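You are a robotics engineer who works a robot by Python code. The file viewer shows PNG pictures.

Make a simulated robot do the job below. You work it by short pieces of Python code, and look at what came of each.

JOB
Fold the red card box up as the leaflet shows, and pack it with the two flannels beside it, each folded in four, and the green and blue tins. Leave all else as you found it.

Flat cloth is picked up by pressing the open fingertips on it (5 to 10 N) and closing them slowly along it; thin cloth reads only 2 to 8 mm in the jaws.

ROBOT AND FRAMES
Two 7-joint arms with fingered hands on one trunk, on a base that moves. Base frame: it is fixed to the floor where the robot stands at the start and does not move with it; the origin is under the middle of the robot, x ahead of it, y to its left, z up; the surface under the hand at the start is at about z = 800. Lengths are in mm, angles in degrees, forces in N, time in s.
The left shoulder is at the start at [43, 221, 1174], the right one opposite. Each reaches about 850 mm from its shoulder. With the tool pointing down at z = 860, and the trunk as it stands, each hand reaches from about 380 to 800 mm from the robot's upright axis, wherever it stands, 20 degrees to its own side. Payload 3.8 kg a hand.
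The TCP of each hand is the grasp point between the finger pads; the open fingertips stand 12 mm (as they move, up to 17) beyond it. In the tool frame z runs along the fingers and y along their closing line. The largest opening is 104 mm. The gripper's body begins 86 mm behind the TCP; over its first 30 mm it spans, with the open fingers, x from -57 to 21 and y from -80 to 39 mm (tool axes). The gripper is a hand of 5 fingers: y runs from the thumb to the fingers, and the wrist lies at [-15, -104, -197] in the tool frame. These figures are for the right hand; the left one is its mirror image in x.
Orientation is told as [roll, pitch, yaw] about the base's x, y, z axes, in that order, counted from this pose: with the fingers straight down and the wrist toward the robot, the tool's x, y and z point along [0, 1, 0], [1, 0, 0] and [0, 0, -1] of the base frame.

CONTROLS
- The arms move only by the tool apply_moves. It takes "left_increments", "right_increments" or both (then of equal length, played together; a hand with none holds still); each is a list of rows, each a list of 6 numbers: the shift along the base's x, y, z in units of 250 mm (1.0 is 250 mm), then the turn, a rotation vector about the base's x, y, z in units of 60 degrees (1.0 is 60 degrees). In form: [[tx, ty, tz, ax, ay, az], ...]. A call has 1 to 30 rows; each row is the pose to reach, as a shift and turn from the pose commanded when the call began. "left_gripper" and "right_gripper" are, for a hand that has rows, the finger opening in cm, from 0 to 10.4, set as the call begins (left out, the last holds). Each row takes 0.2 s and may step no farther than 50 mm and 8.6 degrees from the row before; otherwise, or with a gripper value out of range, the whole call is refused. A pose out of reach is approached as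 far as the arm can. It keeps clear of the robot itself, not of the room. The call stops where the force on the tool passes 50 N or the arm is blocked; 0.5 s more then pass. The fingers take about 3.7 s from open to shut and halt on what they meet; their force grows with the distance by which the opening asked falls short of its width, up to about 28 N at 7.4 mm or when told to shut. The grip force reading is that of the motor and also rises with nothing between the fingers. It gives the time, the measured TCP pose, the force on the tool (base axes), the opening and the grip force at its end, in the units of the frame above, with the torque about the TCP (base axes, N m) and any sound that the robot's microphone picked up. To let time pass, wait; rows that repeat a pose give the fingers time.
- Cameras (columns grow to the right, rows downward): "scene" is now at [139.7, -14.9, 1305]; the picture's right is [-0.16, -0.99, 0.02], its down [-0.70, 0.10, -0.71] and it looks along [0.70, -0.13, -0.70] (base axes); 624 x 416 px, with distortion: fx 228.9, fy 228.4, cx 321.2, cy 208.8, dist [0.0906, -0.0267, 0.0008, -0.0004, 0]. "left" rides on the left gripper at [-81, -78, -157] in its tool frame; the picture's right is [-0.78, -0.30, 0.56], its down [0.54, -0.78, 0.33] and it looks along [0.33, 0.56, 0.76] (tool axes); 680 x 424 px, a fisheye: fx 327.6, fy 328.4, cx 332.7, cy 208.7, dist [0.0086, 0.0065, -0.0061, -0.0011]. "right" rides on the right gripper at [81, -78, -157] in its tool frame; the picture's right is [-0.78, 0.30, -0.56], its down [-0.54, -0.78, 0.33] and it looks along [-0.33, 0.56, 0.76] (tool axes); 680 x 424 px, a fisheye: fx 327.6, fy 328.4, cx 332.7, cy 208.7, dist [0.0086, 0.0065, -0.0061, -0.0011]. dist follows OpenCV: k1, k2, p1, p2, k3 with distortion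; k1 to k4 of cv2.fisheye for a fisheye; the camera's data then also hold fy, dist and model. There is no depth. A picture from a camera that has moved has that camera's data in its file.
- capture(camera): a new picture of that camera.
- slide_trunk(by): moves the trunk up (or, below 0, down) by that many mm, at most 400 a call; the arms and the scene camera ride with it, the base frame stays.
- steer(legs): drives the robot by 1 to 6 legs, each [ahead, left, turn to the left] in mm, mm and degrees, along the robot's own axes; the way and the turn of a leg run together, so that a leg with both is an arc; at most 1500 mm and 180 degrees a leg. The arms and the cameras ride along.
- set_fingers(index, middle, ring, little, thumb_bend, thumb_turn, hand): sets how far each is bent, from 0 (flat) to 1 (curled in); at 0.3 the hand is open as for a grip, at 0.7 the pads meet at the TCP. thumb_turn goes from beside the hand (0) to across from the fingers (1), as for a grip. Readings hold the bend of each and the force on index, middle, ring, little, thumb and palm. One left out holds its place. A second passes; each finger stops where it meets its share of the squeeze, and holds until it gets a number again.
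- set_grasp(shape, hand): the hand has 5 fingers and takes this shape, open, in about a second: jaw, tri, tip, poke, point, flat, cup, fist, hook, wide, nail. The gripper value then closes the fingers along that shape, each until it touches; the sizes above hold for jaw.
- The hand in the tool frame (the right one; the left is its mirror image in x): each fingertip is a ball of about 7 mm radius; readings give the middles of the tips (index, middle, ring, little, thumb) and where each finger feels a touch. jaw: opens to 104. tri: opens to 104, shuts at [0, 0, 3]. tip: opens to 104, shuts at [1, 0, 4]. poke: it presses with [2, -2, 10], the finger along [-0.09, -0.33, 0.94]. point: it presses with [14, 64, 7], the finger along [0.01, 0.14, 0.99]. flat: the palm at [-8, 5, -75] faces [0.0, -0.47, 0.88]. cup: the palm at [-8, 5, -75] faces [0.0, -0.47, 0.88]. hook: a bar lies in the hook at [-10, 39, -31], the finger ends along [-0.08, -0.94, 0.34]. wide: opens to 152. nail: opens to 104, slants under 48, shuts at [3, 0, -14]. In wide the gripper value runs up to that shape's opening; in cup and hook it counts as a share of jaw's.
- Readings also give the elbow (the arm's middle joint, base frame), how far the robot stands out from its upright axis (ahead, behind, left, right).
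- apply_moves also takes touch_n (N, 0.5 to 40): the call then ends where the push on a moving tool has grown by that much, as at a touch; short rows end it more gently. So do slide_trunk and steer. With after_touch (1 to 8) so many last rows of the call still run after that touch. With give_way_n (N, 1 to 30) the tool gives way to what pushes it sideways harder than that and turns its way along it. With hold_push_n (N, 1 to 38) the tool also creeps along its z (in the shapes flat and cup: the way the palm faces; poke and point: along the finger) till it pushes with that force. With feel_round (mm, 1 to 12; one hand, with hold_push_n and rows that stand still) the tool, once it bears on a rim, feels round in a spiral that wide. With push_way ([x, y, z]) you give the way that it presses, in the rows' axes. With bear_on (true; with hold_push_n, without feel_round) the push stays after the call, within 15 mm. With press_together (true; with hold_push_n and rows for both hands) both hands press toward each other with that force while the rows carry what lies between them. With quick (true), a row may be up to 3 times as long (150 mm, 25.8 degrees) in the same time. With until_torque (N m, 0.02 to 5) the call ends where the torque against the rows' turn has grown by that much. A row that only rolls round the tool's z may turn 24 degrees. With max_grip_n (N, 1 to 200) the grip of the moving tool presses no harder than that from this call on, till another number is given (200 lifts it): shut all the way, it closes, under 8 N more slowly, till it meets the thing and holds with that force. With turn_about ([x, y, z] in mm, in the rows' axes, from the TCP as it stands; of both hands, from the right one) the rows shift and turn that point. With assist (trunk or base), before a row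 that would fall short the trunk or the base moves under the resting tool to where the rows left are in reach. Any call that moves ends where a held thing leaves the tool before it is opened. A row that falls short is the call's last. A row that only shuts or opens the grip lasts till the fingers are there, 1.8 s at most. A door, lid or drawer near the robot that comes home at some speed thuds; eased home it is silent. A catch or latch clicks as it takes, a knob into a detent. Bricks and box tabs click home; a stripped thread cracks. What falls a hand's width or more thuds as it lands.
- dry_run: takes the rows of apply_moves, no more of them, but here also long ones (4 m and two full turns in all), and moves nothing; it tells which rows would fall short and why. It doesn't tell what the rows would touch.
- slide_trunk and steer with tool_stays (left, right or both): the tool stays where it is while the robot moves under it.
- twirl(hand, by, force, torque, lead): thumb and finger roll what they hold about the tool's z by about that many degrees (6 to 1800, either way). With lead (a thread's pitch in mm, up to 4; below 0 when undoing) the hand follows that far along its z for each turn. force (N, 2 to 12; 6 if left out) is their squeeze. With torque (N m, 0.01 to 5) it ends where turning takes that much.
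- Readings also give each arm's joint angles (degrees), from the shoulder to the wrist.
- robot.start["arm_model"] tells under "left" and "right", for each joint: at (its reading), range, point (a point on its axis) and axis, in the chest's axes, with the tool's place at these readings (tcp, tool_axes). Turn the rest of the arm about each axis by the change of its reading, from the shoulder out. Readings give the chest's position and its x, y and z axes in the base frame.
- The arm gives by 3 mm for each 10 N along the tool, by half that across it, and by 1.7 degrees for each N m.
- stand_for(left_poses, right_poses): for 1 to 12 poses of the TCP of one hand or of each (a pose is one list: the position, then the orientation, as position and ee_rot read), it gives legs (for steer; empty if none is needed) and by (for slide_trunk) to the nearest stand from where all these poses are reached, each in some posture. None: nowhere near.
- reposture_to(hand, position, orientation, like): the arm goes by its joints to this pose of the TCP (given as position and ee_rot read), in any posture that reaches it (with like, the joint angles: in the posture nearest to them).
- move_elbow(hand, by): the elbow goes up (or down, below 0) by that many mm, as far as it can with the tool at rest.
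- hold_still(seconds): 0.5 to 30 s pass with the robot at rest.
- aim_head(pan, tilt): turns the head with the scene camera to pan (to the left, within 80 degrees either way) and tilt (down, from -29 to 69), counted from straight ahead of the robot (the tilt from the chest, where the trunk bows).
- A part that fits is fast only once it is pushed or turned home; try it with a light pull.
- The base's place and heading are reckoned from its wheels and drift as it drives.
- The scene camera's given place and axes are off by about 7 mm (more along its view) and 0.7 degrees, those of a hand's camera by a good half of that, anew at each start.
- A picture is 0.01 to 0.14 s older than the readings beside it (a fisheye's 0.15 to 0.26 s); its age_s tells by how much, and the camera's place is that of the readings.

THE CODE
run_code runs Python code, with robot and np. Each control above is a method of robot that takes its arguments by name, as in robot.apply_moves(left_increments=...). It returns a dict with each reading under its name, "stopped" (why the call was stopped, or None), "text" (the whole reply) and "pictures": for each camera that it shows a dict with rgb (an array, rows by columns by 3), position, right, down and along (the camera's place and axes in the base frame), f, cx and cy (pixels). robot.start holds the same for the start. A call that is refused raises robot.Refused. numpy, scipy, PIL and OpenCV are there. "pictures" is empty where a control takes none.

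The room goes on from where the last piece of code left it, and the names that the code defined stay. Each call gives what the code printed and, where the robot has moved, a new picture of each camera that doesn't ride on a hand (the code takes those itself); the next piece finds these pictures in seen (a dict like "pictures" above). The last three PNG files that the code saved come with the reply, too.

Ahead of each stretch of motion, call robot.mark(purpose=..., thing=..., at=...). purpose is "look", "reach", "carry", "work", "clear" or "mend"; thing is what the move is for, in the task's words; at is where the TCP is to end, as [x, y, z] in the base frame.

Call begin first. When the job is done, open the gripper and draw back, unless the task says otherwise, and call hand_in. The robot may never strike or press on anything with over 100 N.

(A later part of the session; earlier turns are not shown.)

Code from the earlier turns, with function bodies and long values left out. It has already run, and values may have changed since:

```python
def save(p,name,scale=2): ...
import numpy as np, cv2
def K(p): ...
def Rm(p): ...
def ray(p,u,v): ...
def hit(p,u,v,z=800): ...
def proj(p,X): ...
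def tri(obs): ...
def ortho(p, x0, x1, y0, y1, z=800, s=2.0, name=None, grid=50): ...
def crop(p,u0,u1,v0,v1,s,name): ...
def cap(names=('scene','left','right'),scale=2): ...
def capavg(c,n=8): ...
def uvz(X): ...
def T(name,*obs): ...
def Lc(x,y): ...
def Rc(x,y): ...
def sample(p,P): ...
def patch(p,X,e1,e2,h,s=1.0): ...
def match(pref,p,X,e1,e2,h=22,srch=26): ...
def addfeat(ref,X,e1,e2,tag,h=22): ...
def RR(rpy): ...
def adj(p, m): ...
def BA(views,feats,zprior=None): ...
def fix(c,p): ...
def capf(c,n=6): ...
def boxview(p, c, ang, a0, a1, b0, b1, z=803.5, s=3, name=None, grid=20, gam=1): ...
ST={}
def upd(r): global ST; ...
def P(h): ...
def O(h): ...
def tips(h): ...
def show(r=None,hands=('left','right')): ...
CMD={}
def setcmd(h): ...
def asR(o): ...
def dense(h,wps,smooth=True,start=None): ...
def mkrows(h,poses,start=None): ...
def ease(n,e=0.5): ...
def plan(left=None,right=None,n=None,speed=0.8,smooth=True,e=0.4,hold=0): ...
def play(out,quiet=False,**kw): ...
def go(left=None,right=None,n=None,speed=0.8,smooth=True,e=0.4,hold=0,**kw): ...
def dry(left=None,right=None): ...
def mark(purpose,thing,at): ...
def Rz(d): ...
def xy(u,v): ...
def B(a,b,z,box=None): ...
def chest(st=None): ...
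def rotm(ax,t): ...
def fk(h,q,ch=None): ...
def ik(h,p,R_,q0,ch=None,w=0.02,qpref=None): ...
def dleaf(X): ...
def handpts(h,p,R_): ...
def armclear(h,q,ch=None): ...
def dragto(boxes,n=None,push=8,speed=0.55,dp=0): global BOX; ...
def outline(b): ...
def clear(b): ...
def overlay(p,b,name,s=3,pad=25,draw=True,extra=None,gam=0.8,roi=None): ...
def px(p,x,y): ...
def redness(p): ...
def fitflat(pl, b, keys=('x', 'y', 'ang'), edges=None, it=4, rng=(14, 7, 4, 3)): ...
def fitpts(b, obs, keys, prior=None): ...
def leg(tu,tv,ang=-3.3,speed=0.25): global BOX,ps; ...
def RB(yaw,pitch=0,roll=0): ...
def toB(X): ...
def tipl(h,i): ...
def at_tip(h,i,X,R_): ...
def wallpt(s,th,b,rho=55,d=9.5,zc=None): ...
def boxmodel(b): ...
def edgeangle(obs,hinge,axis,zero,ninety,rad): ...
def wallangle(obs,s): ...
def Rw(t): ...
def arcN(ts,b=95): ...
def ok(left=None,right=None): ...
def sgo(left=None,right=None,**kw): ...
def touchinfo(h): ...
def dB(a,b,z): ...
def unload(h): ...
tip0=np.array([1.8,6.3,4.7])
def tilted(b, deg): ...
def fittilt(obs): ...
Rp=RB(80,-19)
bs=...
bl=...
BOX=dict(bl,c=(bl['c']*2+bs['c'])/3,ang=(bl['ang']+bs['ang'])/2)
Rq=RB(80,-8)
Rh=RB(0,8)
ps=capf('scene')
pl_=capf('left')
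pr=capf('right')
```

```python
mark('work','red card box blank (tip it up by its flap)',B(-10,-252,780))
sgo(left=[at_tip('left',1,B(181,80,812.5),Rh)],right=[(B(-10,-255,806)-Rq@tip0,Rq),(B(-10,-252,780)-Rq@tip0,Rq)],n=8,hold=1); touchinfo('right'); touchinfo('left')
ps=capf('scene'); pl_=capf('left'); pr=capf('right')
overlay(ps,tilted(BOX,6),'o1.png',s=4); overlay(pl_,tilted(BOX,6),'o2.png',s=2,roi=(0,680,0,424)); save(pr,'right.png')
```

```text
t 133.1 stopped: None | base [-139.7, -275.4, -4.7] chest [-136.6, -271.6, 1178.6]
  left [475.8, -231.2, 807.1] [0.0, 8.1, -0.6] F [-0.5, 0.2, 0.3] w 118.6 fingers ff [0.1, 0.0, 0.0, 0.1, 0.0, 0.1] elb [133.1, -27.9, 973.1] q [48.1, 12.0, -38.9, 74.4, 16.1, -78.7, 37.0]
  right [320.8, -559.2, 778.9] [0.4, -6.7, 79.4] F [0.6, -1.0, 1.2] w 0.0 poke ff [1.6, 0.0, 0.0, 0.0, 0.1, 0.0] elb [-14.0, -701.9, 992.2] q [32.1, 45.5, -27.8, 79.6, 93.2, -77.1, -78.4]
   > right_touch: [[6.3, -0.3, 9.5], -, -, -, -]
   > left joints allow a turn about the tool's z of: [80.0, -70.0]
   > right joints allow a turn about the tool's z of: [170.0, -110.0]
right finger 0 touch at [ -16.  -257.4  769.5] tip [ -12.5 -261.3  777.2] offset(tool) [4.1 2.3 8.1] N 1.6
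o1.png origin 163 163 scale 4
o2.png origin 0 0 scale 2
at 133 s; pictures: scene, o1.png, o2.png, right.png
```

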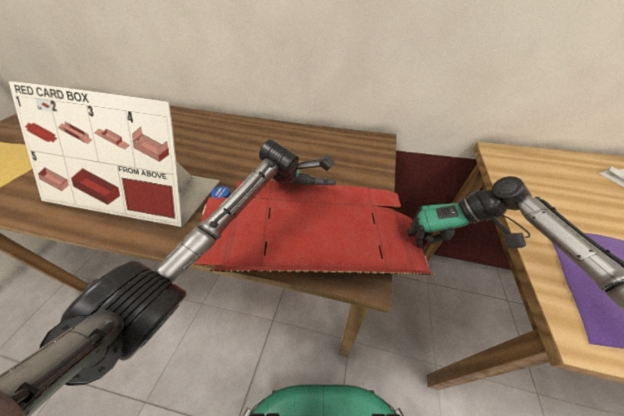

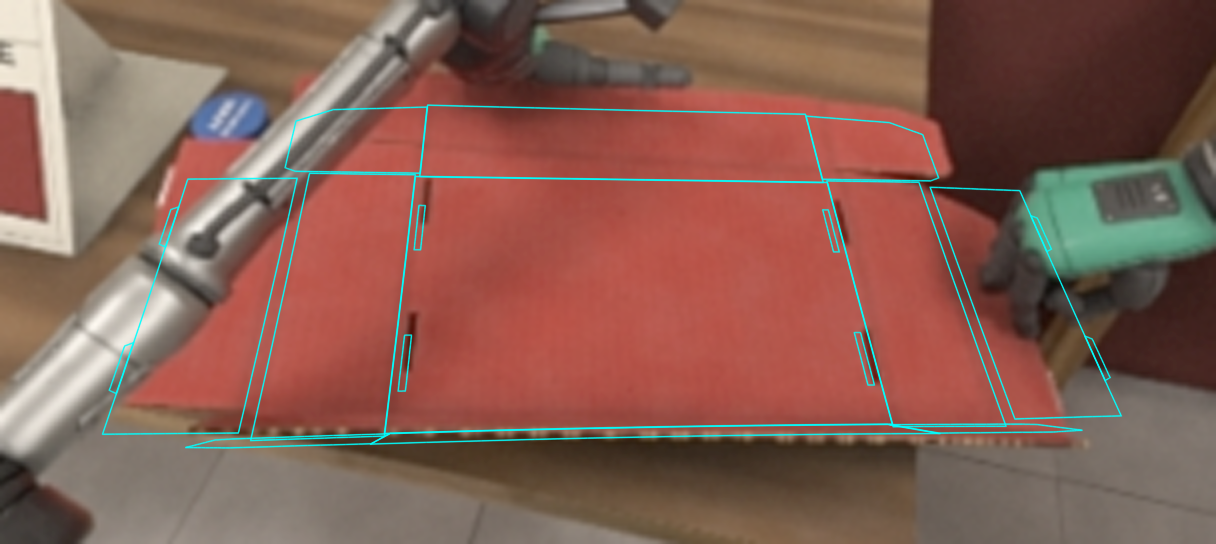

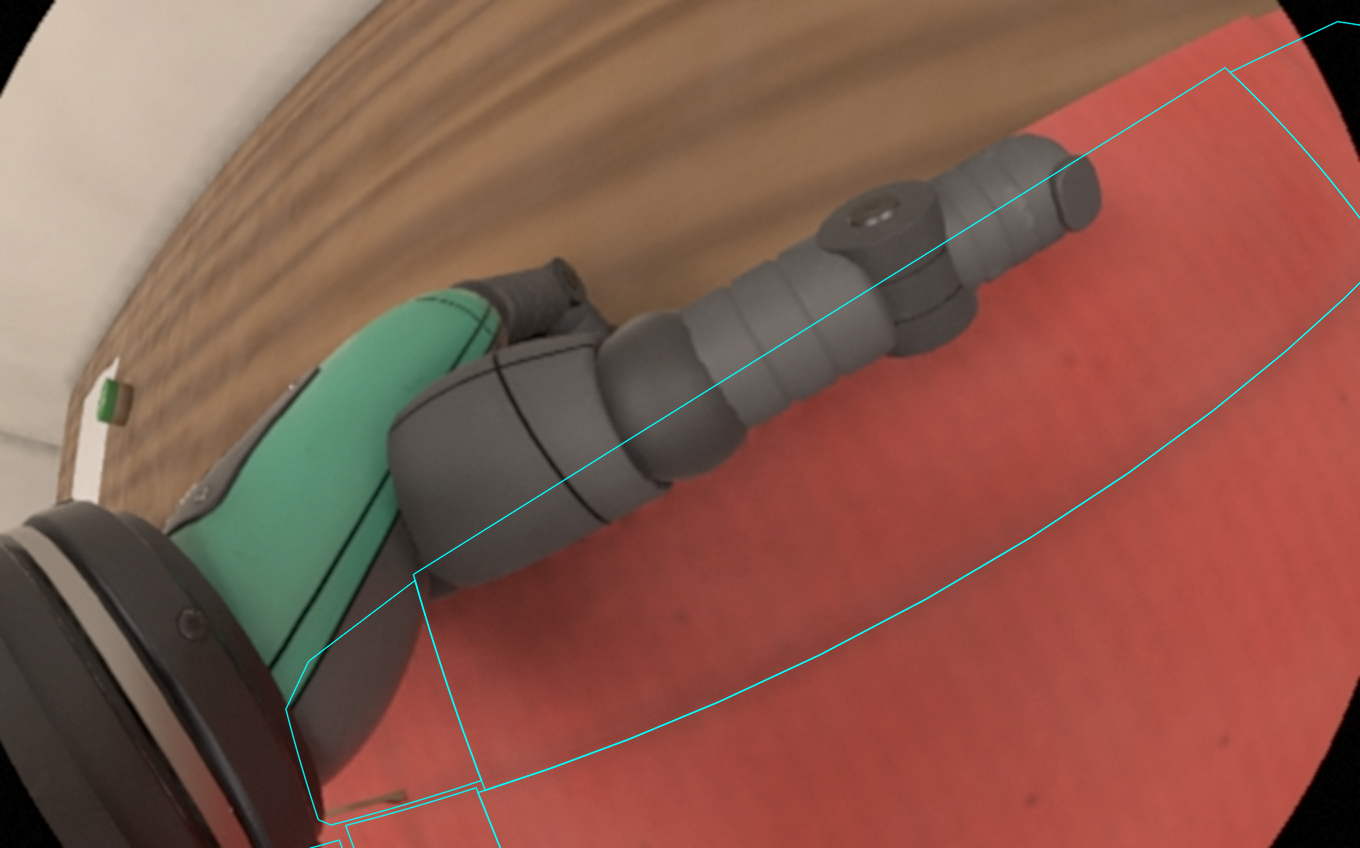

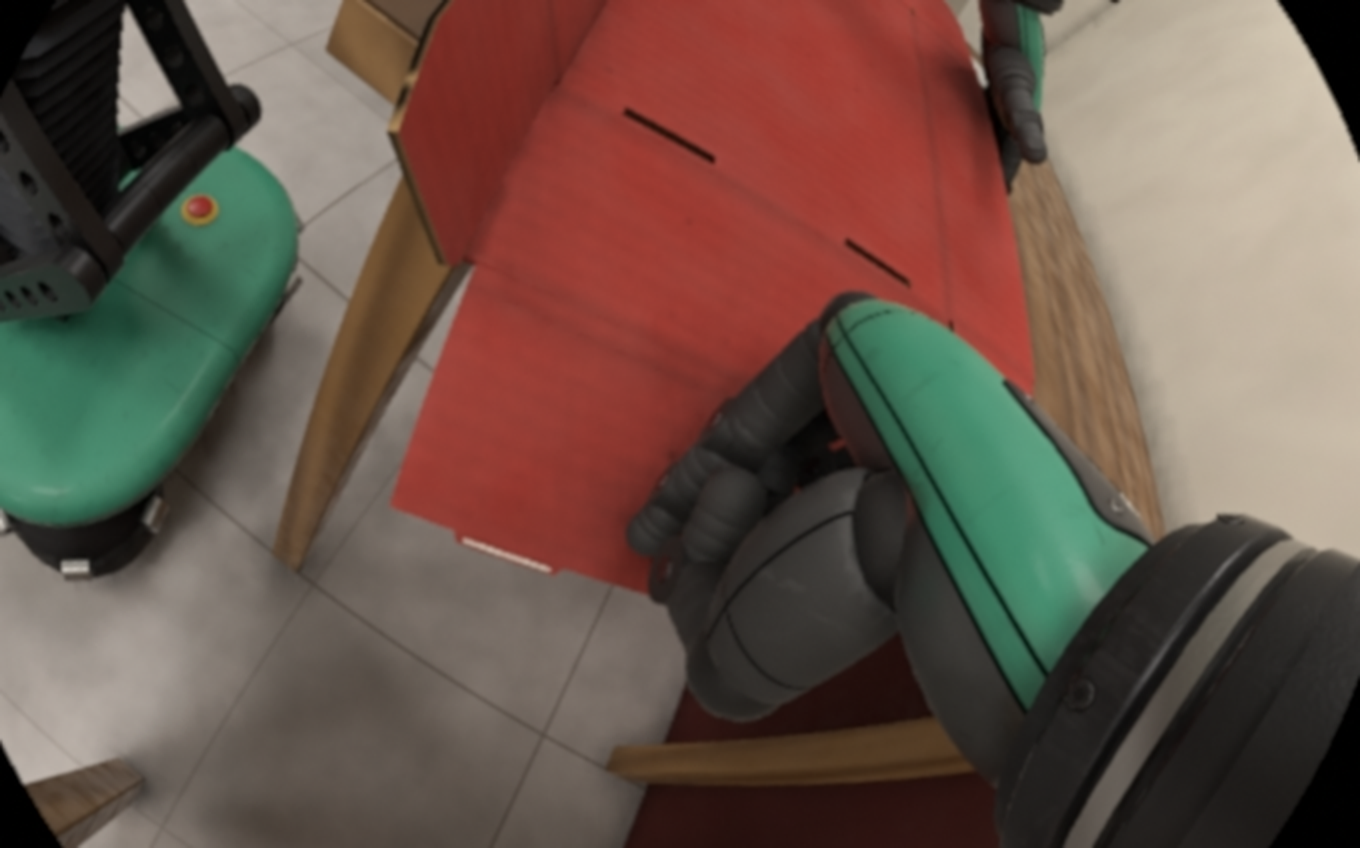

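```python
pr['_o']=(0,0,2)
obs=[(('slotR-1',1),px(ps,877,372)),(('slotR1',1),px(ps,836,200)),(('slotL1',1),px(ps,430,178)),(('slotL-1',0),px(ps,413,312)),(('FR',3),px(ps,938,122)),(('floor',0),px(pl_,405,795)),(('F',2),px(pl_,1246,15)),(('slotR-1',2),px(pr,625,113)),(('slotR-1',3),px(pr,713,161)),(('slotR1',3),px(pr,846,243)),(('slotR1',2),px(pr,908,283))]
bt=fitpts(tilted(BOX,8),obs,['x','y','z','ang','rx','ry'])
M=boxmodel(bt); print(toB(M['F']),toB(M['floor'])); print(toB(tips('left')))
```

```text
{'x': np.float64(334.0), 'y': np.float64(-303.2), 'z': np.float64(841.9), 'ang': np.float64(-1.6), 'rx': np.float64(7.9), 'ry': np.float64(-4.8)} res [-1.8  1.1 -1.5 -1.5 -1.4 -0.9 -1.1 -0.7 -1.1 -0.6  0.5  0.7 -0.2 -1.5 -0.4 -2.1 -0.2 -0.5 -0.9  0.9 -0.5  3.1]
[[  94.6  134.5  868.8]
 [ 162.4  133.   874.5]
 [ 159.6 -146.3  835.9]
 [  91.9 -144.8  830.3]] [[  94.7  137.5  869.3]
 [  91.8 -147.8  829.9]
 [ -91.5 -143.9  814.6]
 [ -88.7  141.4  854. ]]
[[177.7  62.3 819.7]
 [180.6  79.2 811.8]
 [175.6  97.7 819. ]
 [217.3 121.3 827. ]
 [125.8 -38.4 889.8]]
at 133 s; pictures: none, as the robot has not moved
```

```python
go(left=[at_tip('left',1,B(172,80,830),Rh),at_tip('left',1,B(149,80,834),Rh)],n=5,quiet=True); touchinfo('left')
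go(right=[(CMD['right'][0]+dB(0,0,12),None)],n=5,hold=1,quiet=True); touchinfo('left'); touchinfo('right')
mark('reach','red card box floor',B(-25,5,816))
Rp=RB(80,-19)
sgo(left=[at_tip('left',1,B(147,80,816),Rh)],right=[(CMD['right'][0]+dB(0,-3,45),None),(B(-10,-140,872),RB(80,-12)),(B(-25,0,850)-Rp@tip0,Rp)],speed=0.65); touchinfo('left')
ps=capf('scene'); pl_=capf('left'); pr=capf('right')
overlay(ps,BOX,'o1.png',s=4); overlay(pl_,BOX,'o2.png',s=2,roi=(0,680,0,424)); overlay(pr,BOX,'o3.png',s=2,roi=(0,680,0,424))
```

```text
right finger 0 touch at [ -16.7 -263.   781.5] tip [ -13.8 -266.2  790.1] offset(tool) [3.4 1.6 8.9] N 0.6
t 138.6 stopped: None | base [-139.7, -275.5, -4.7] chest [-136.6, -271.8, 1178.8]
  left [441.8, -230.8, 810.2] [0.0, 8.1, -0.6] F [-0.5, 0.2, -0.1] w 118.6 fingers ff [0.3, 0.0, 0.0, 0.1, 0.0, 0.1] elb [113.8, -13.1, 958.0] q [43.1, 14.8, -38.9, 84.7, 15.0, -83.1, 39.5]
  right [307.5, -307.4, 846.8] [0.5, -17.9, 79.6] F [0.4, -0.2, -0.5] w 0.0 poke ff [0.1, 0.0, 0.0, 0.1, 0.1, 0.0] elb [15.9, -636.0, 952.2] q [33.9, 29.9, -38.2, 99.9, 80.9, -64.4, -50.0]
   > left joints allow a turn about the tool's z of: [100.0, -80.0]
   > right joints allow a turn about the tool's z of: [140.0, -140.0]
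o1.png origin 170 168 scale 4
o2.png origin 0 0 scale 2
o3.png origin 0 0 scale 2
at 139 s; pictures: scene, o1.png, o2.png, o3.png
```

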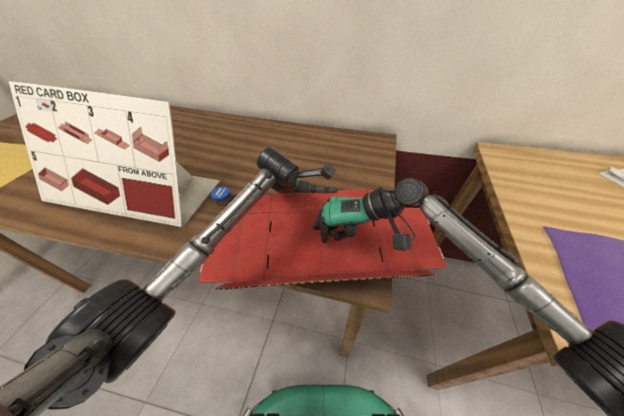

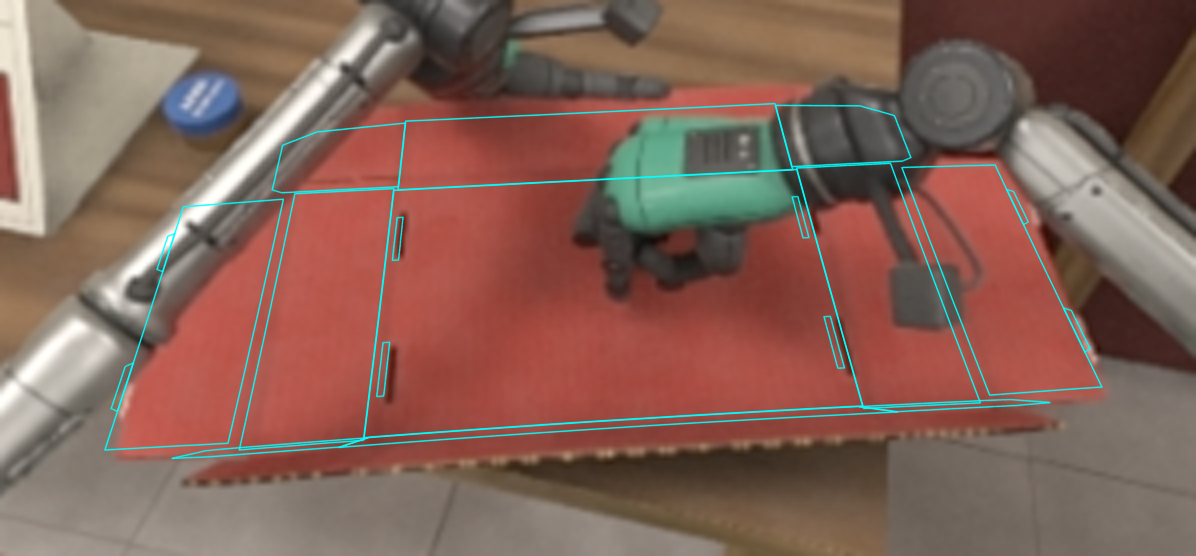

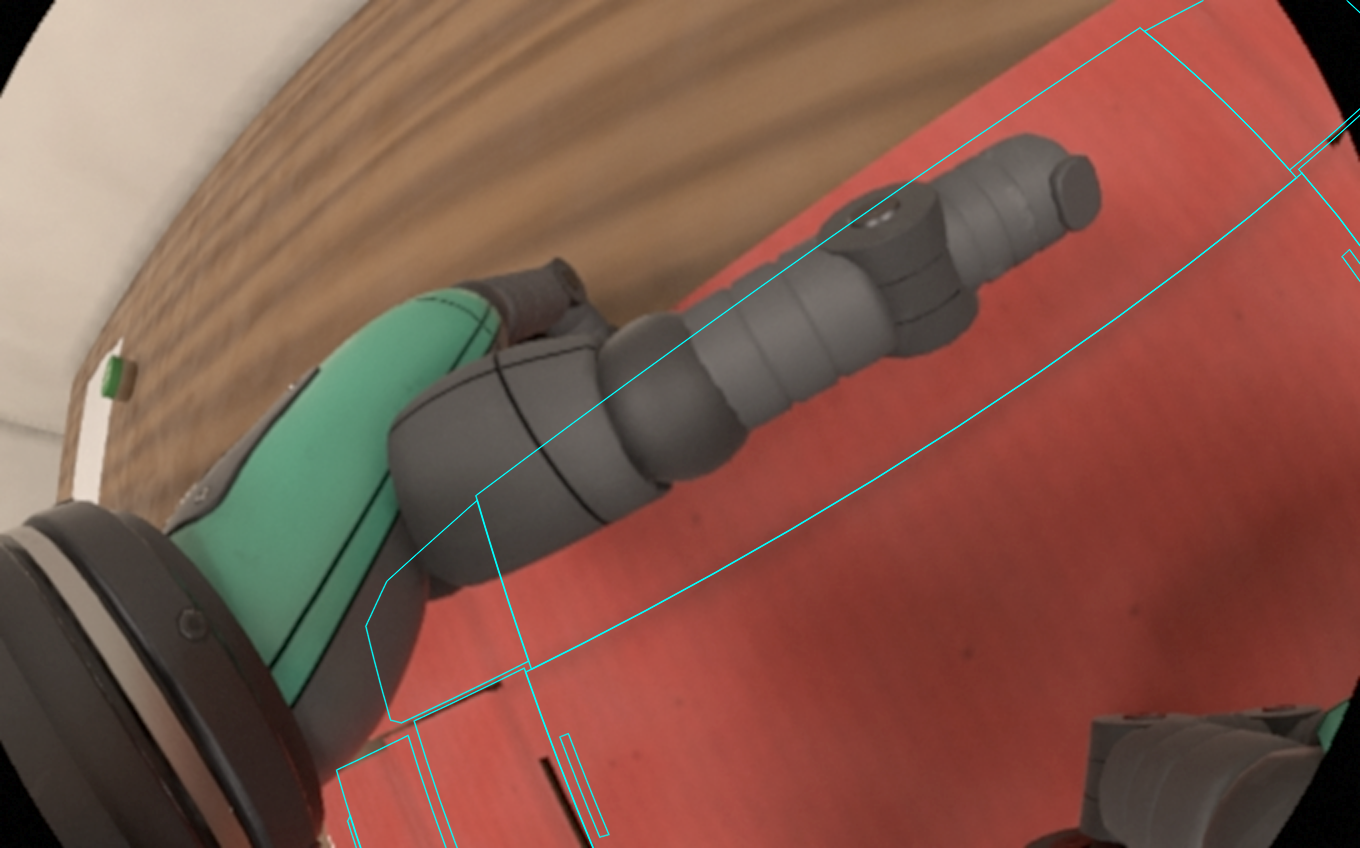

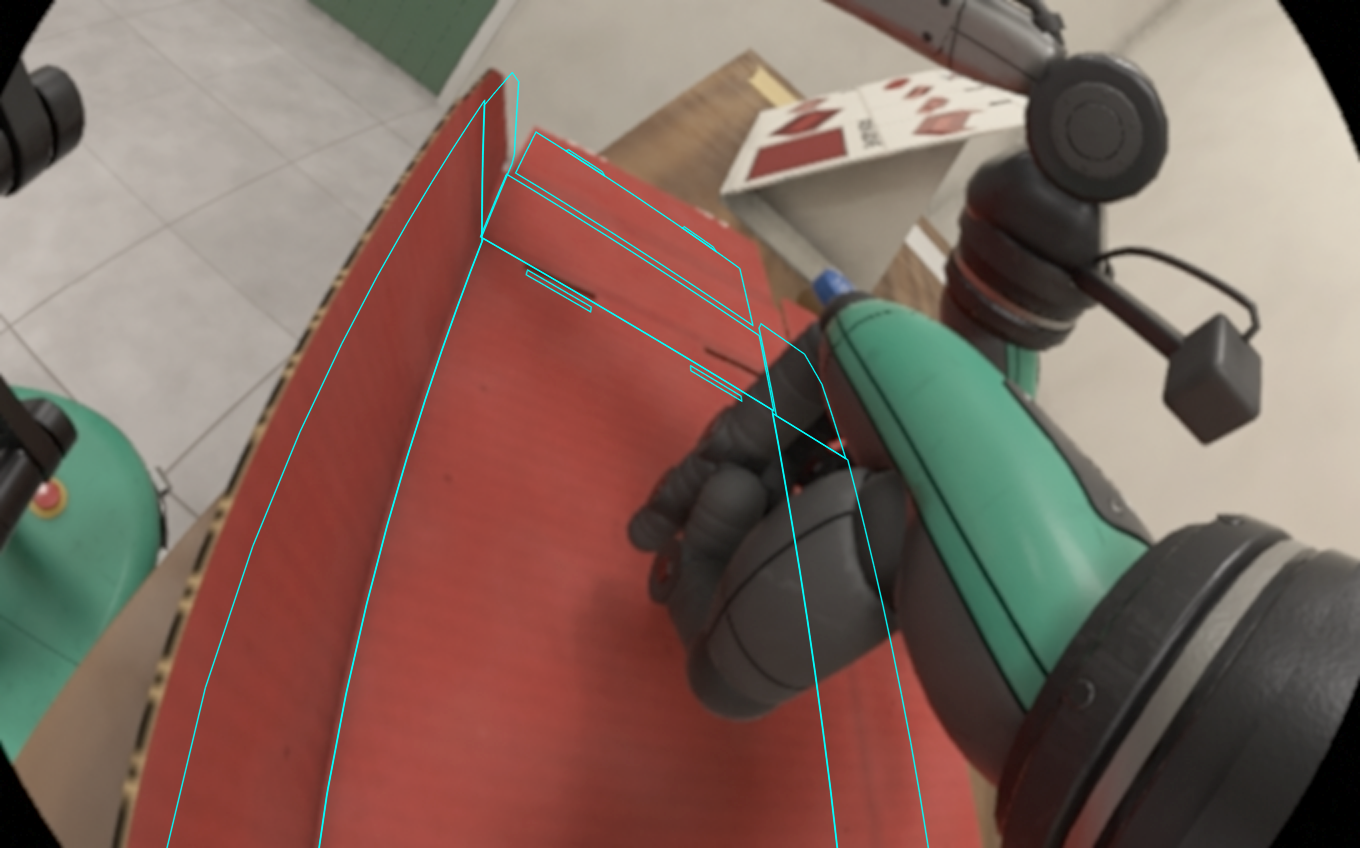

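```python
BOX['c']=BOX['c']+dB(0,-4,0)[:2]
go(right=[at_tip('right',0,B(-22,-2,816),Rp)],left=[at_tip('left',1,B(145,84,813),Rh)],n=5,quiet=True)
go(right=[at_tip('right',0,B(-22,-2,808),Rp)],n=2,hold=4,hold_push_n=27,push_way=[0,0,-1],bear_on=True); touchinfo('right'); touchinfo('left')
mark('work','far long wall of the box',at_tip('left',0,wallpt(1,135,67),Rh)[0])
def arcF(ts,b=67,rho=54): return [at_tip('left',0,wallpt(1,t,b,rho=rho,d=9.5),Rh) for t in ts]
if ST['left_finger forces'][0]+ST['left_finger forces'][2]>1:
    sgo(left=arcF([30,40,50,60]),speed=0.2,hold=1); touchinfo('left'); touchinfo('right')
ps=capf('scene'); pl_=capf('left'); pr=capf('right')
b=dict(BOX,F=58); overlay(ps,b,'o1.png',s=4); overlay(pl_,b,'o2.png',s=2,roi=(0,680,0,424)); overlay(pr,b,'o3.png',s=2,roi=(0,680,0,424))
```

```text
t 141.8 stopped: None | base [-139.7, -275.4, -4.7] chest [-138.8, -271.1, 1178.5]
  right [312.9, -305.0, 818.2] [0.3, -19.0, 79.6] F [-1.8, 1.0, 26.6] w 0.0 poke ff [26.7, 0.1, 0.1, 0.0, 0.0, 0.0] elb [13.0, -626.9, 945.0] q [32.5, 28.1, -38.7, 94.9, 81.9, -62.1, -55.8]
   > left_mean force: [0.52, 1.13, -6.29]
   > left_touch: [[-7.8, 33.5, -20.9], -, [29.0, 32.2, -20.3], -, -]
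   > right_mean force: [-3.17, -1.25, 27.69]
   > right_touch: [[5.4, 2.3, 9.9], -, -, -, -]
   > right joints allow a turn about the tool's z of: [130.0, -130.0]
right finger 0 touch at [-24.    5.1 809.6] tip [-21.2  -1.4 816.3] offset(tool) [3.8 3.4 8.3] N 26.7
left finger 0 touch at [141.6  67.1 821.3] tip [141.5  67.2 817.2] offset(tool) [-0.1 -0.5 -4.1] N 4.2
left finger 2 touch at [140.4 103.9 820.9] tip [138.8 103.1 815.8] offset(tool) [ 0.8  0.8 -5.2] N 2.5
t 143.3 stopped: None | base [-139.6, -275.5, -4.7] chest [-138.3, -270.7, 1178.5]
  left [422.9, -229.7, 834.0] [-0.2, 8.3, -0.7] F [2.2, -1.0, -5.8] w 119.5 fingers ff [3.3, 0.0, 2.7, 0.0, 0.1, 0.1] elb [110.2, -6.0, 956.0] q [42.0, 16.0, -38.0, 91.4, 15.6, -88.2, 40.3]
   > left_touch: [[-8.3, 29.8, -17.5], -, [28.1, 29.4, -16.6], -, -]
   > right_touch: [[5.6, -0.6, 10.1], -, -, -, -]
   > left joints allow a turn about the tool's z of: [120.0, -100.0]
left finger 0 touch at [121.9  66.5 847. ] tip [126.   67.1 845.7] offset(tool) [-0.6 -4.2 -0.7] N 3.3
left finger 2 touch at [121.6 102.9 846.1] tip [124.9 102.9 844.1] offset(tool) [ 0.  -3.6 -1.5] N 2.7
right finger 0 touch at [-23.8   4.2 808.5] tip [-22.4  -0.7 815.6] offset(tool) [2.2 2.  8.2] N 27.9
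o1.png origin 173 161 scale 4
o2.png origin 0 0 scale 2
o3.png origin 0 0 scale 2
at 143 s; pictures: scene, o1.png, o2.png, o3.png
```

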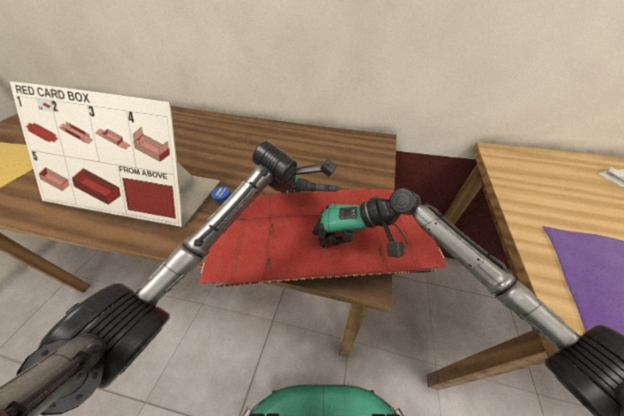

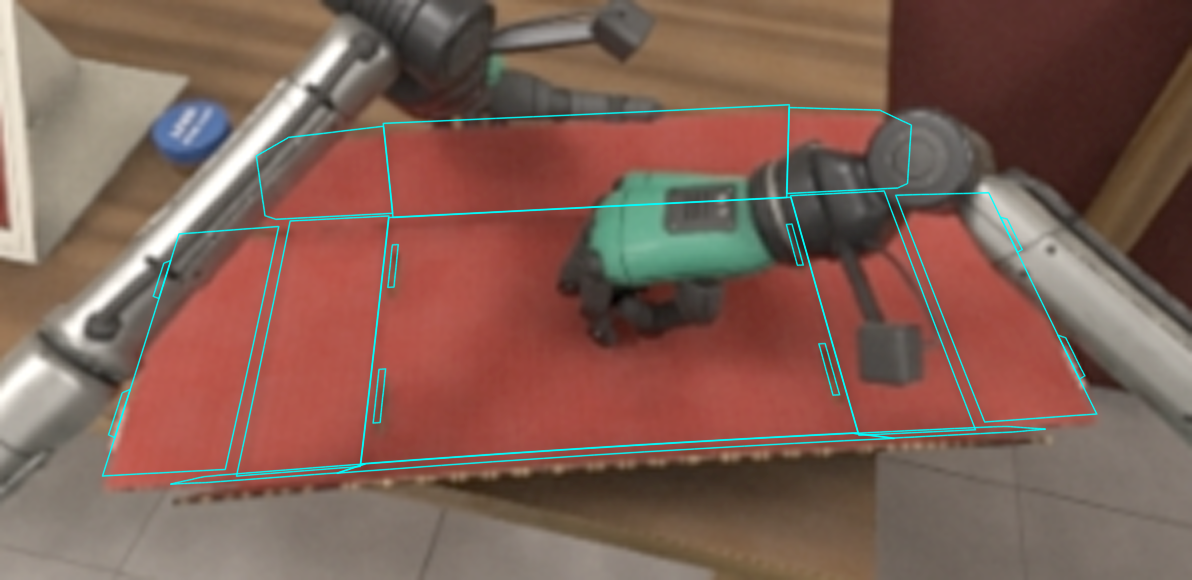

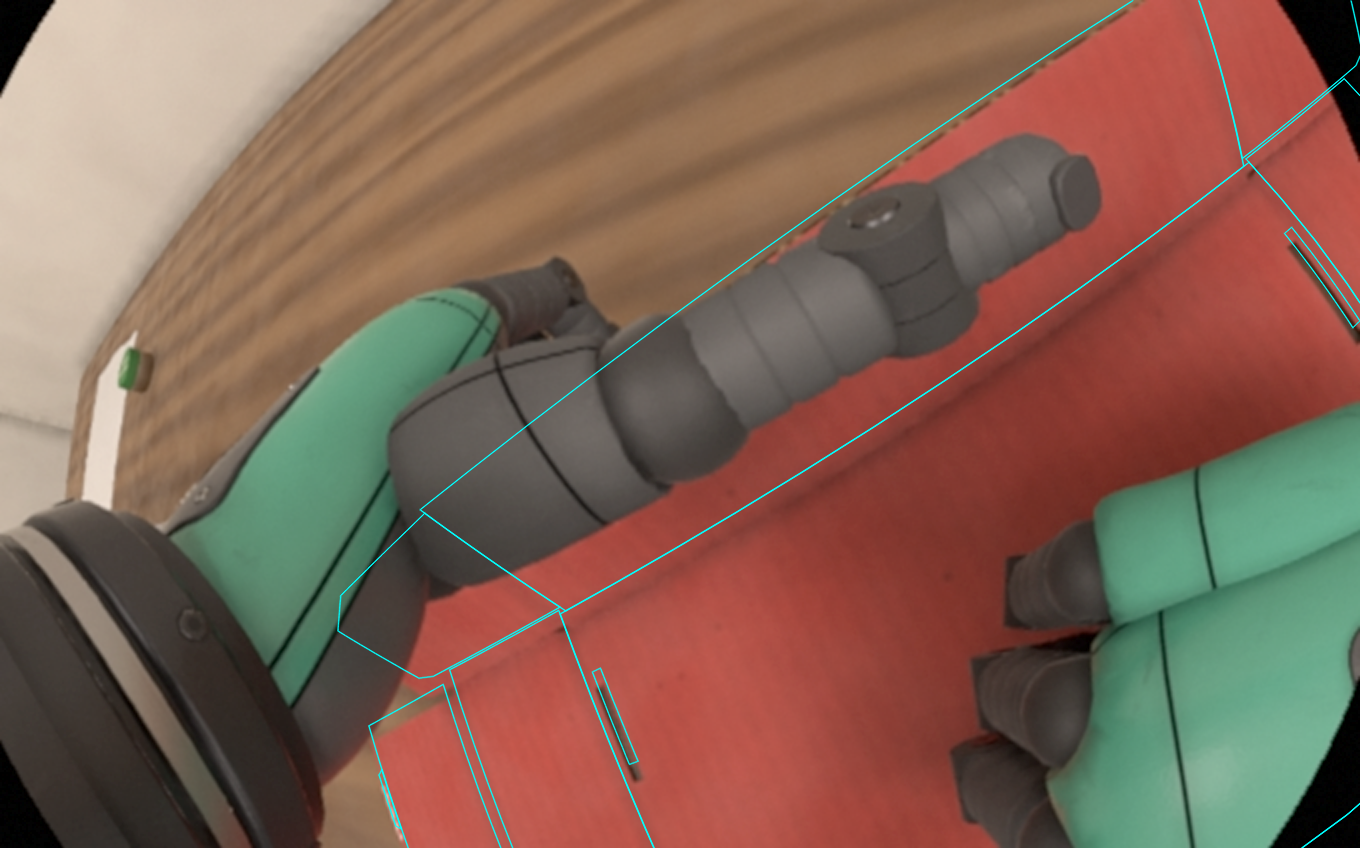

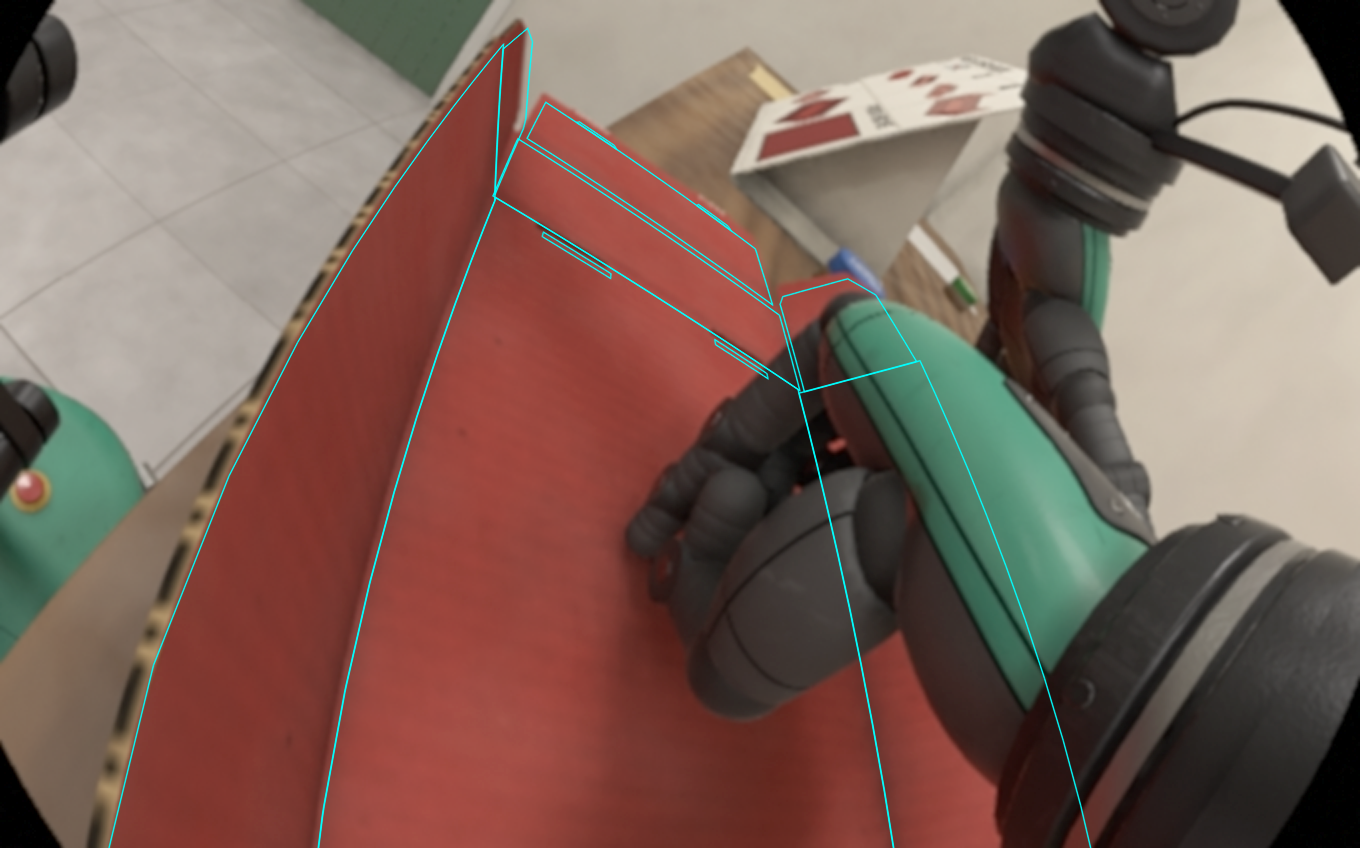

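```python
BOX['c']=BOX['c']+dB(-5.5,0,0)[:2]
sgo(left=arcF([70,85],b=80),speed=0.25,quiet=True)
r=upd(robot.set_fingers(hand='left',thumb_bend=0.6)); print(toB(tips('left')))
Rh2=RB(0,2)
wps=[at_tip('left',0,wallpt(1,t,88,rho=54,d=9.5),RB(0,np.interp(t,[85,135],[8,0]))) for t in (100,112,124,133,139)]
sgo(left=wps,speed=0.2,hold=2); touchinfo('left'); touchinfo('right')
pl_=capf('left'); pr=capf('right')
b=dict(BOX,F=135); overlay(pl_,b,'o2.png',s=2,roi=(0,680,0,424)); overlay(pr,b,'o3.png',s=2,roi=(0,680,0,424))
```

```text
[[105.7  79.8 858.2]
 [106.4  97.  852. ]
 [104.2 115.9 857.4]
 [143.1 139.1 867.2]
 [ 81.2  -7.9 912.6]]
t 147.3 stopped: None | base [-139.7, -275.4, -4.7] chest [-139.4, -271.3, 1178.7]
  left [350.5, -209.3, 836.8] [-0.3, -0.7, -0.7] F [4.7, -1.3, 3.7] w 92.3 fingers ff [1.8, 2.2, 1.0, 0.0, 0.0, 0.0] elb [48.0, 52.0, 933.0] q [27.8, 26.9, -39.6, 115.6, 7.7, -87.4, 48.5]
   > left_mean force: [4.72, -1.27, 3.71]
   > left_touch: [[-12.3, 30.4, -9.1], [6.1, 34.2, -4.0], [33.0, 29.9, -7.8], -, [-95.8, -0.9, -68.4]]
   > right_mean force: [-3.26, 0.12, 26.63]
   > right_touch: [[5.8, -2.9, 9.0], -, [-34.4, 33.9, -84.1], -, -]
   > left joints allow a turn about the tool's z of: [220.0, -60.0]
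left finger 0 touch at [ 53.1  82.4 846.3] tip [ 57.9  87.1 853.3] offset(tool) [-4.7 -4.8  6.9] N 1.8
left finger 1 touch at [ 57.1 100.7 841.2] tip [ 60.1 105.1 848.1] offset(tool) [-4.4 -3.1  6.9] N 2.2
left finger 2 touch at [ 52.9 127.7 844.8] tip [ 56.5 123.2 852.2] offset(tool) [ 4.5 -3.7  7.3] N 1.0
left finger 4 touch at [ 20.7  -0.6 905.7] tip [ 29.5  -0.8 908.6] offset(tool) [ 0.1 -8.9  2.8] N 0.0
right finger 0 touch at [-21.2  -0.2 808.7] tip [-19.4  -5.3 815.5] offset(tool) [2.6 2.3 8. ] N 26.6
right finger 2 touch at [ 19.7  -2.  908.5] tip [  5.1 -29.  867.9] offset(tool) [ -9.6  40.5 -29.3] N 0.0
o2.png origin 0 0 scale 2
o3.png origin 0 0 scale 2
at 147 s; pictures: scene, o2.png, o3.png
```

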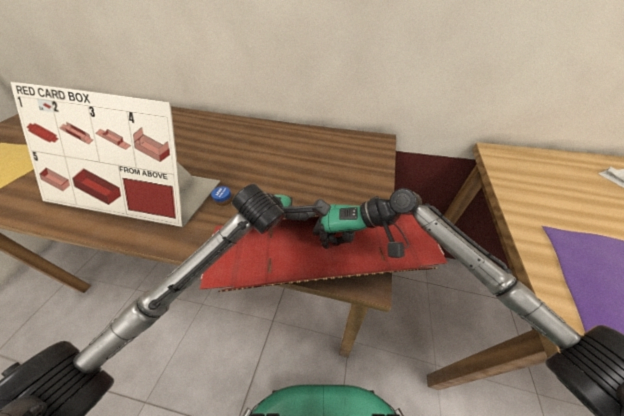

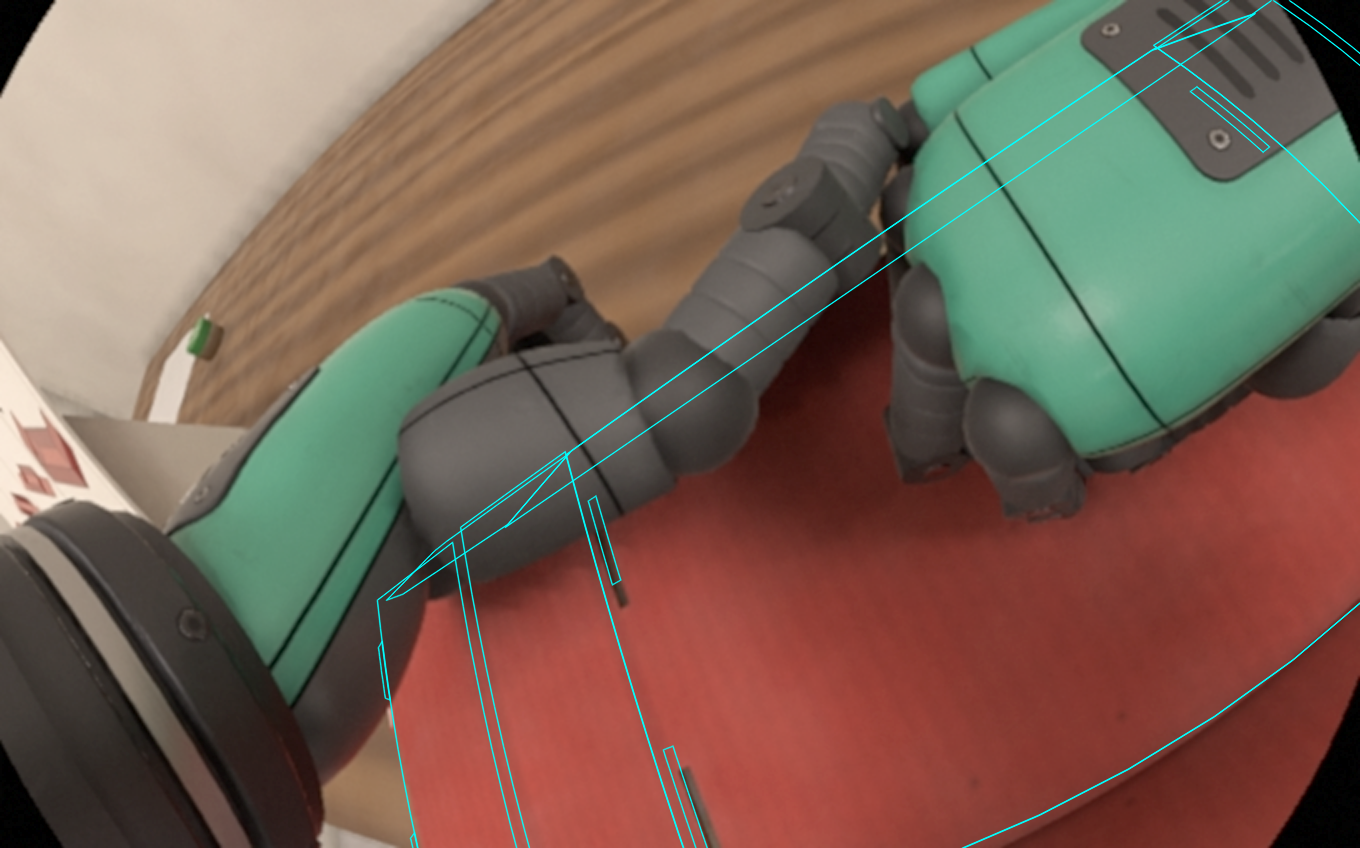

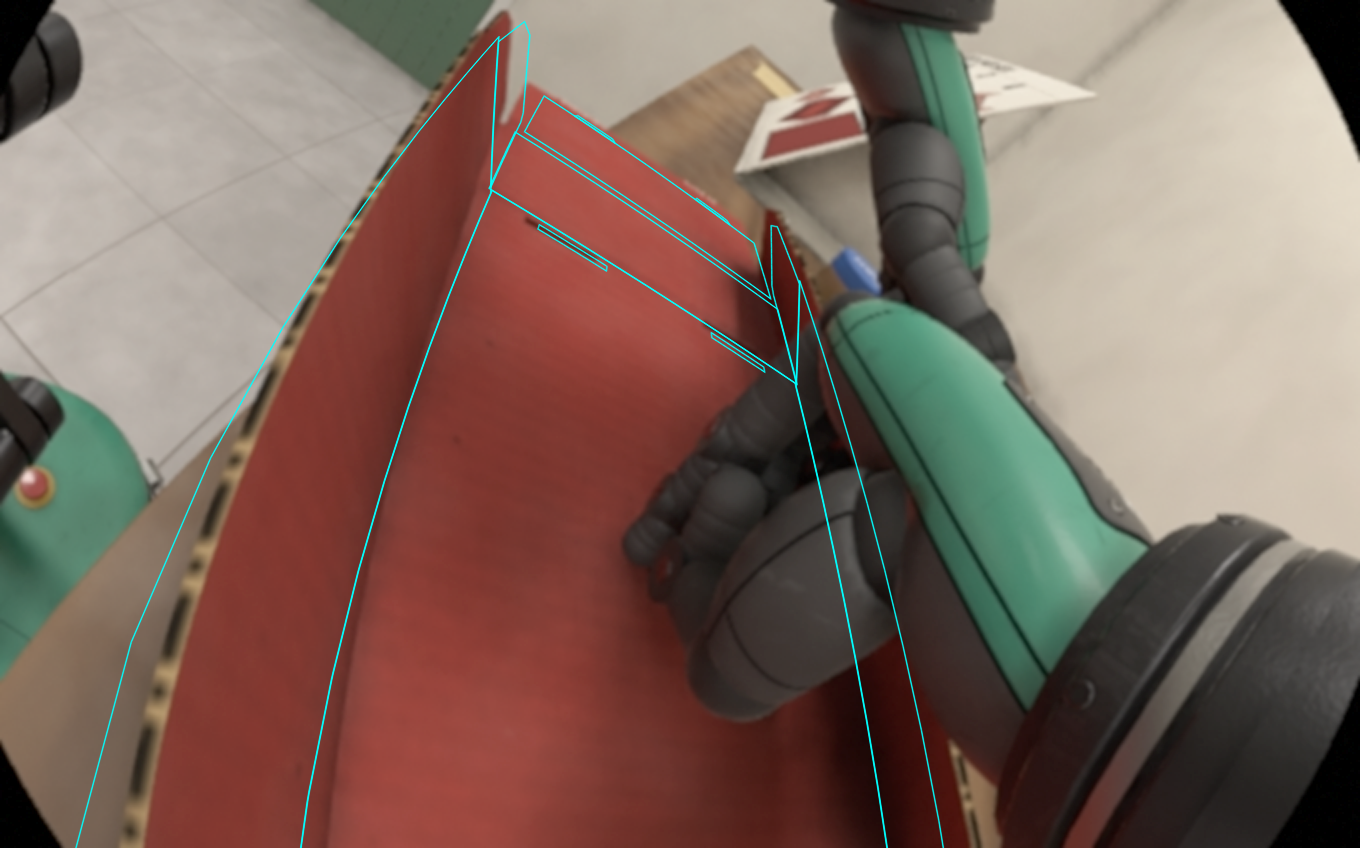

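```python
r=upd(robot.set_fingers(hand='left',thumb_bend=0.72))
go(left=[(CMD['left'][0]+dB(-1.5,0,-3.5),None)],n=2,hold=3); touchinfo('left')
r=upd(robot.hold_still(seconds=12)); show(r); touchinfo('left')
```

```text
t 149.9 stopped: None | base [-139.7, -275.5, -4.7] chest [-139.4, -271.3, 1178.7]
  left [348.4, -209.3, 833.1] [-0.1, -0.7, -0.7] F [3.8, -0.3, 3.6] w 81.5 fingers ff [0.8, 3.4, 0.9, 0.0, 0.1, 0.0] elb [45.9, 52.1, 932.0] q [27.3, 27.1, -39.8, 115.7, 7.2, -87.0, 48.7]
   > left_mean force: [3.73, -0.2, 3.46]
   > left_touch: [[-12.4, 29.7, -9.4], [5.7, 33.0, -4.2], [31.9, 27.2, -9.4], -, -]
   > right_mean force: [-3.2, -0.51, 26.34]
   > right_touch: [[6.0, -2.8, 8.6], -, -, -, -]
   > left joints allow a turn about the tool's z of: [220.0, -60.0]
left finger 0 touch at [ 50.3  82.2 842.9] tip [ 53.9  86.9 850.4] offset(tool) [-4.7 -3.6  7.5] N 0.8
left finger 1 touch at [ 53.8 100.3 837.7] tip [ 57.7 105.2 846. ] offset(tool) [-4.9 -4.   8.3] N 3.4
left finger 2 touch at [ 48.1 126.5 842.8] tip [ 51.8 123.  849.9] offset(tool) [ 3.5 -3.9  7.1] N 0.9
t 161.9 stopped: None | base [-139.7, -275.4, -4.7] chest [-139.4, -270.9, 1178.8]
  left [347.9, -208.8, 832.9] [-0.1, -0.7, -0.7] F [2.2, 0.0, 3.7] w 81.4 fingers ff [0.8, 2.2, 1.3, 0.0, 0.1, 0.0] elb [45.9, 52.1, 932.0] q [27.3, 27.1, -39.8, 115.7, 7.2, -87.1, 48.7]
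  right [312.0, -304.2, 817.9] [0.2, -18.6, 79.6] F [-1.8, 3.8, 25.9] w 0.0 poke ff [27.3, 0.0, 0.0, 0.0, 0.0, 0.1] elb [13.1, -626.9, 946.0] q [32.6, 28.1, -38.9, 95.1, 81.4, -62.1, -55.3]
   > left_mean force: [2.77, -0.19, 3.65]
   > left_touch: [[-12.3, 29.8, -9.3], [6.1, 32.4, -3.9], [32.8, 26.8, -9.0], -, -]
   > right_mean force: [-1.78, 3.19, 25.91]
   > right_touch: [[5.5, -4.6, 8.6], -, -, -, -]
left finger 0 touch at [ 49.9  82.8 842.6] tip [ 53.3  87.4 850.2] offset(tool) [-4.6 -3.5  7.6] N 0.8
left finger 1 touch at [ 52.7 101.2 837.2] tip [ 57.1 105.1 845.3] offset(tool) [-3.9 -4.5  8.1] N 2.2
left finger 2 touch at [ 47.2 127.9 842.2] tip [ 51.3 123.5 849.7] offset(tool) [ 4.4 -4.3  7.5] N 1.3
at 162 s; pictures: scene
```

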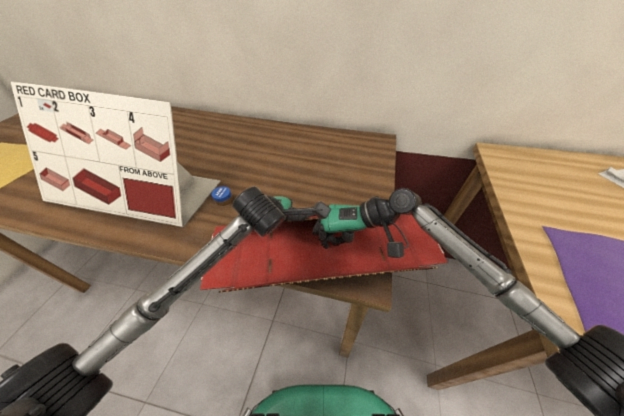

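```python
go(left=[(CMD['left'][0]+dB(-3,0,-7),None)],n=4,e=0,hold=1,touch_n=4); touchinfo('left')
pl_=capf('left'); pr=capf('right'); ps=capf('scene')
overlay(pl_,b,'o2.png',s=2,roi=(0,680,0,424)); overlay(pr,b,'o3.png',s=2,roi=(0,680,0,424))
setcmd('left')
wps=[at_tip('left',0,wallpt(1,t,88,rho=54,d=10.5),RB(0,np.interp(t,[85,135],[8,0]))) for t in (125,110,95,80,65,52)]
sgo(left=wps,speed=0.35,hold=1); touchinfo('left')
ps=capf('scene'); pl_=capf('left'); pr=capf('right')
b=dict(BOX,F=62); overlay(ps,b,'o1.png',s=4); overlay(pl_,b,'left.png',s=2,roi=(0,680,0,424))
```

```text
t 163.2 stopped: stopped in row 4 (left hand): the force on the tool changed by as much as was asked; the commanded pose now lies on the row's line, as far along as the tool got | base [-139.7, -275.4, -4.7] chest [-139.2, -271.0, 1178.8]
  left [348.8, -208.5, 834.1] [-0.2, -1.0, -0.8] F [2.9, -0.4, 1.7] w 81.4 fingers ff [1.2, 1.3, 1.1, 0.0, 0.0, 0.0] elb [44.8, 53.0, 932.1] q [27.2, 27.2, -39.7, 115.9, 7.0, -86.9, 48.7]
   > left_touch: [[-11.3, 30.0, -9.1], [6.6, 33.9, -4.0], [32.9, 27.3, -9.3], -, -]
   > right_touch: [[6.1, -6.1, 8.2], -, -, -, -]
   > left joints allow a turn about the tool's z of: [220.0, -60.0]
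   > stopped in row 4 (left hand): the force on the tool changed by as much as was asked; the commanded pose now lies on the row's line, as far along as the tool got
left finger 0 touch at [ 51.   84.1 843.8] tip [ 54.1  87.7 851.6] offset(tool) [-3.6 -3.3  7.8] N 1.2
left finger 1 touch at [ 55.1 102.  838.7] tip [ 58.9 105.7 845.4] offset(tool) [-3.8 -3.9  6.7] N 1.3
left finger 2 touch at [ 48.6 128.3 843.8] tip [ 53.  124.2 851.7] offset(tool) [ 4.1 -4.6  7.8] N 1.1
o2.png origin 0 0 scale 2
o3.png origin 0 0 scale 2
t 165.6 stopped: None | base [-139.7, -275.5, -4.7] chest [-139.6, -271.4, 1178.8]
  left [425.8, -209.2, 825.1] [0.1, 9.1, -0.2] F [-0.4, 0.1, 0.2] w 81.2 fingers ff [0.0, 0.1, 0.0, 0.0, 0.0, 0.0] elb [105.9, 4.9, 955.0] q [41.2, 18.0, -36.7, 90.7, 16.9, -86.9, 38.9]
   > right_touch: [[5.4, -3.2, 9.1], -, -, -, -]
   > left joints allow a turn about the tool's z of: [110.0, -100.0]
o1.png origin 172 163 scale 4
left.png origin 0 0 scale 2
at 166 s; pictures: scene, o3.png, o1.png, left.png
```

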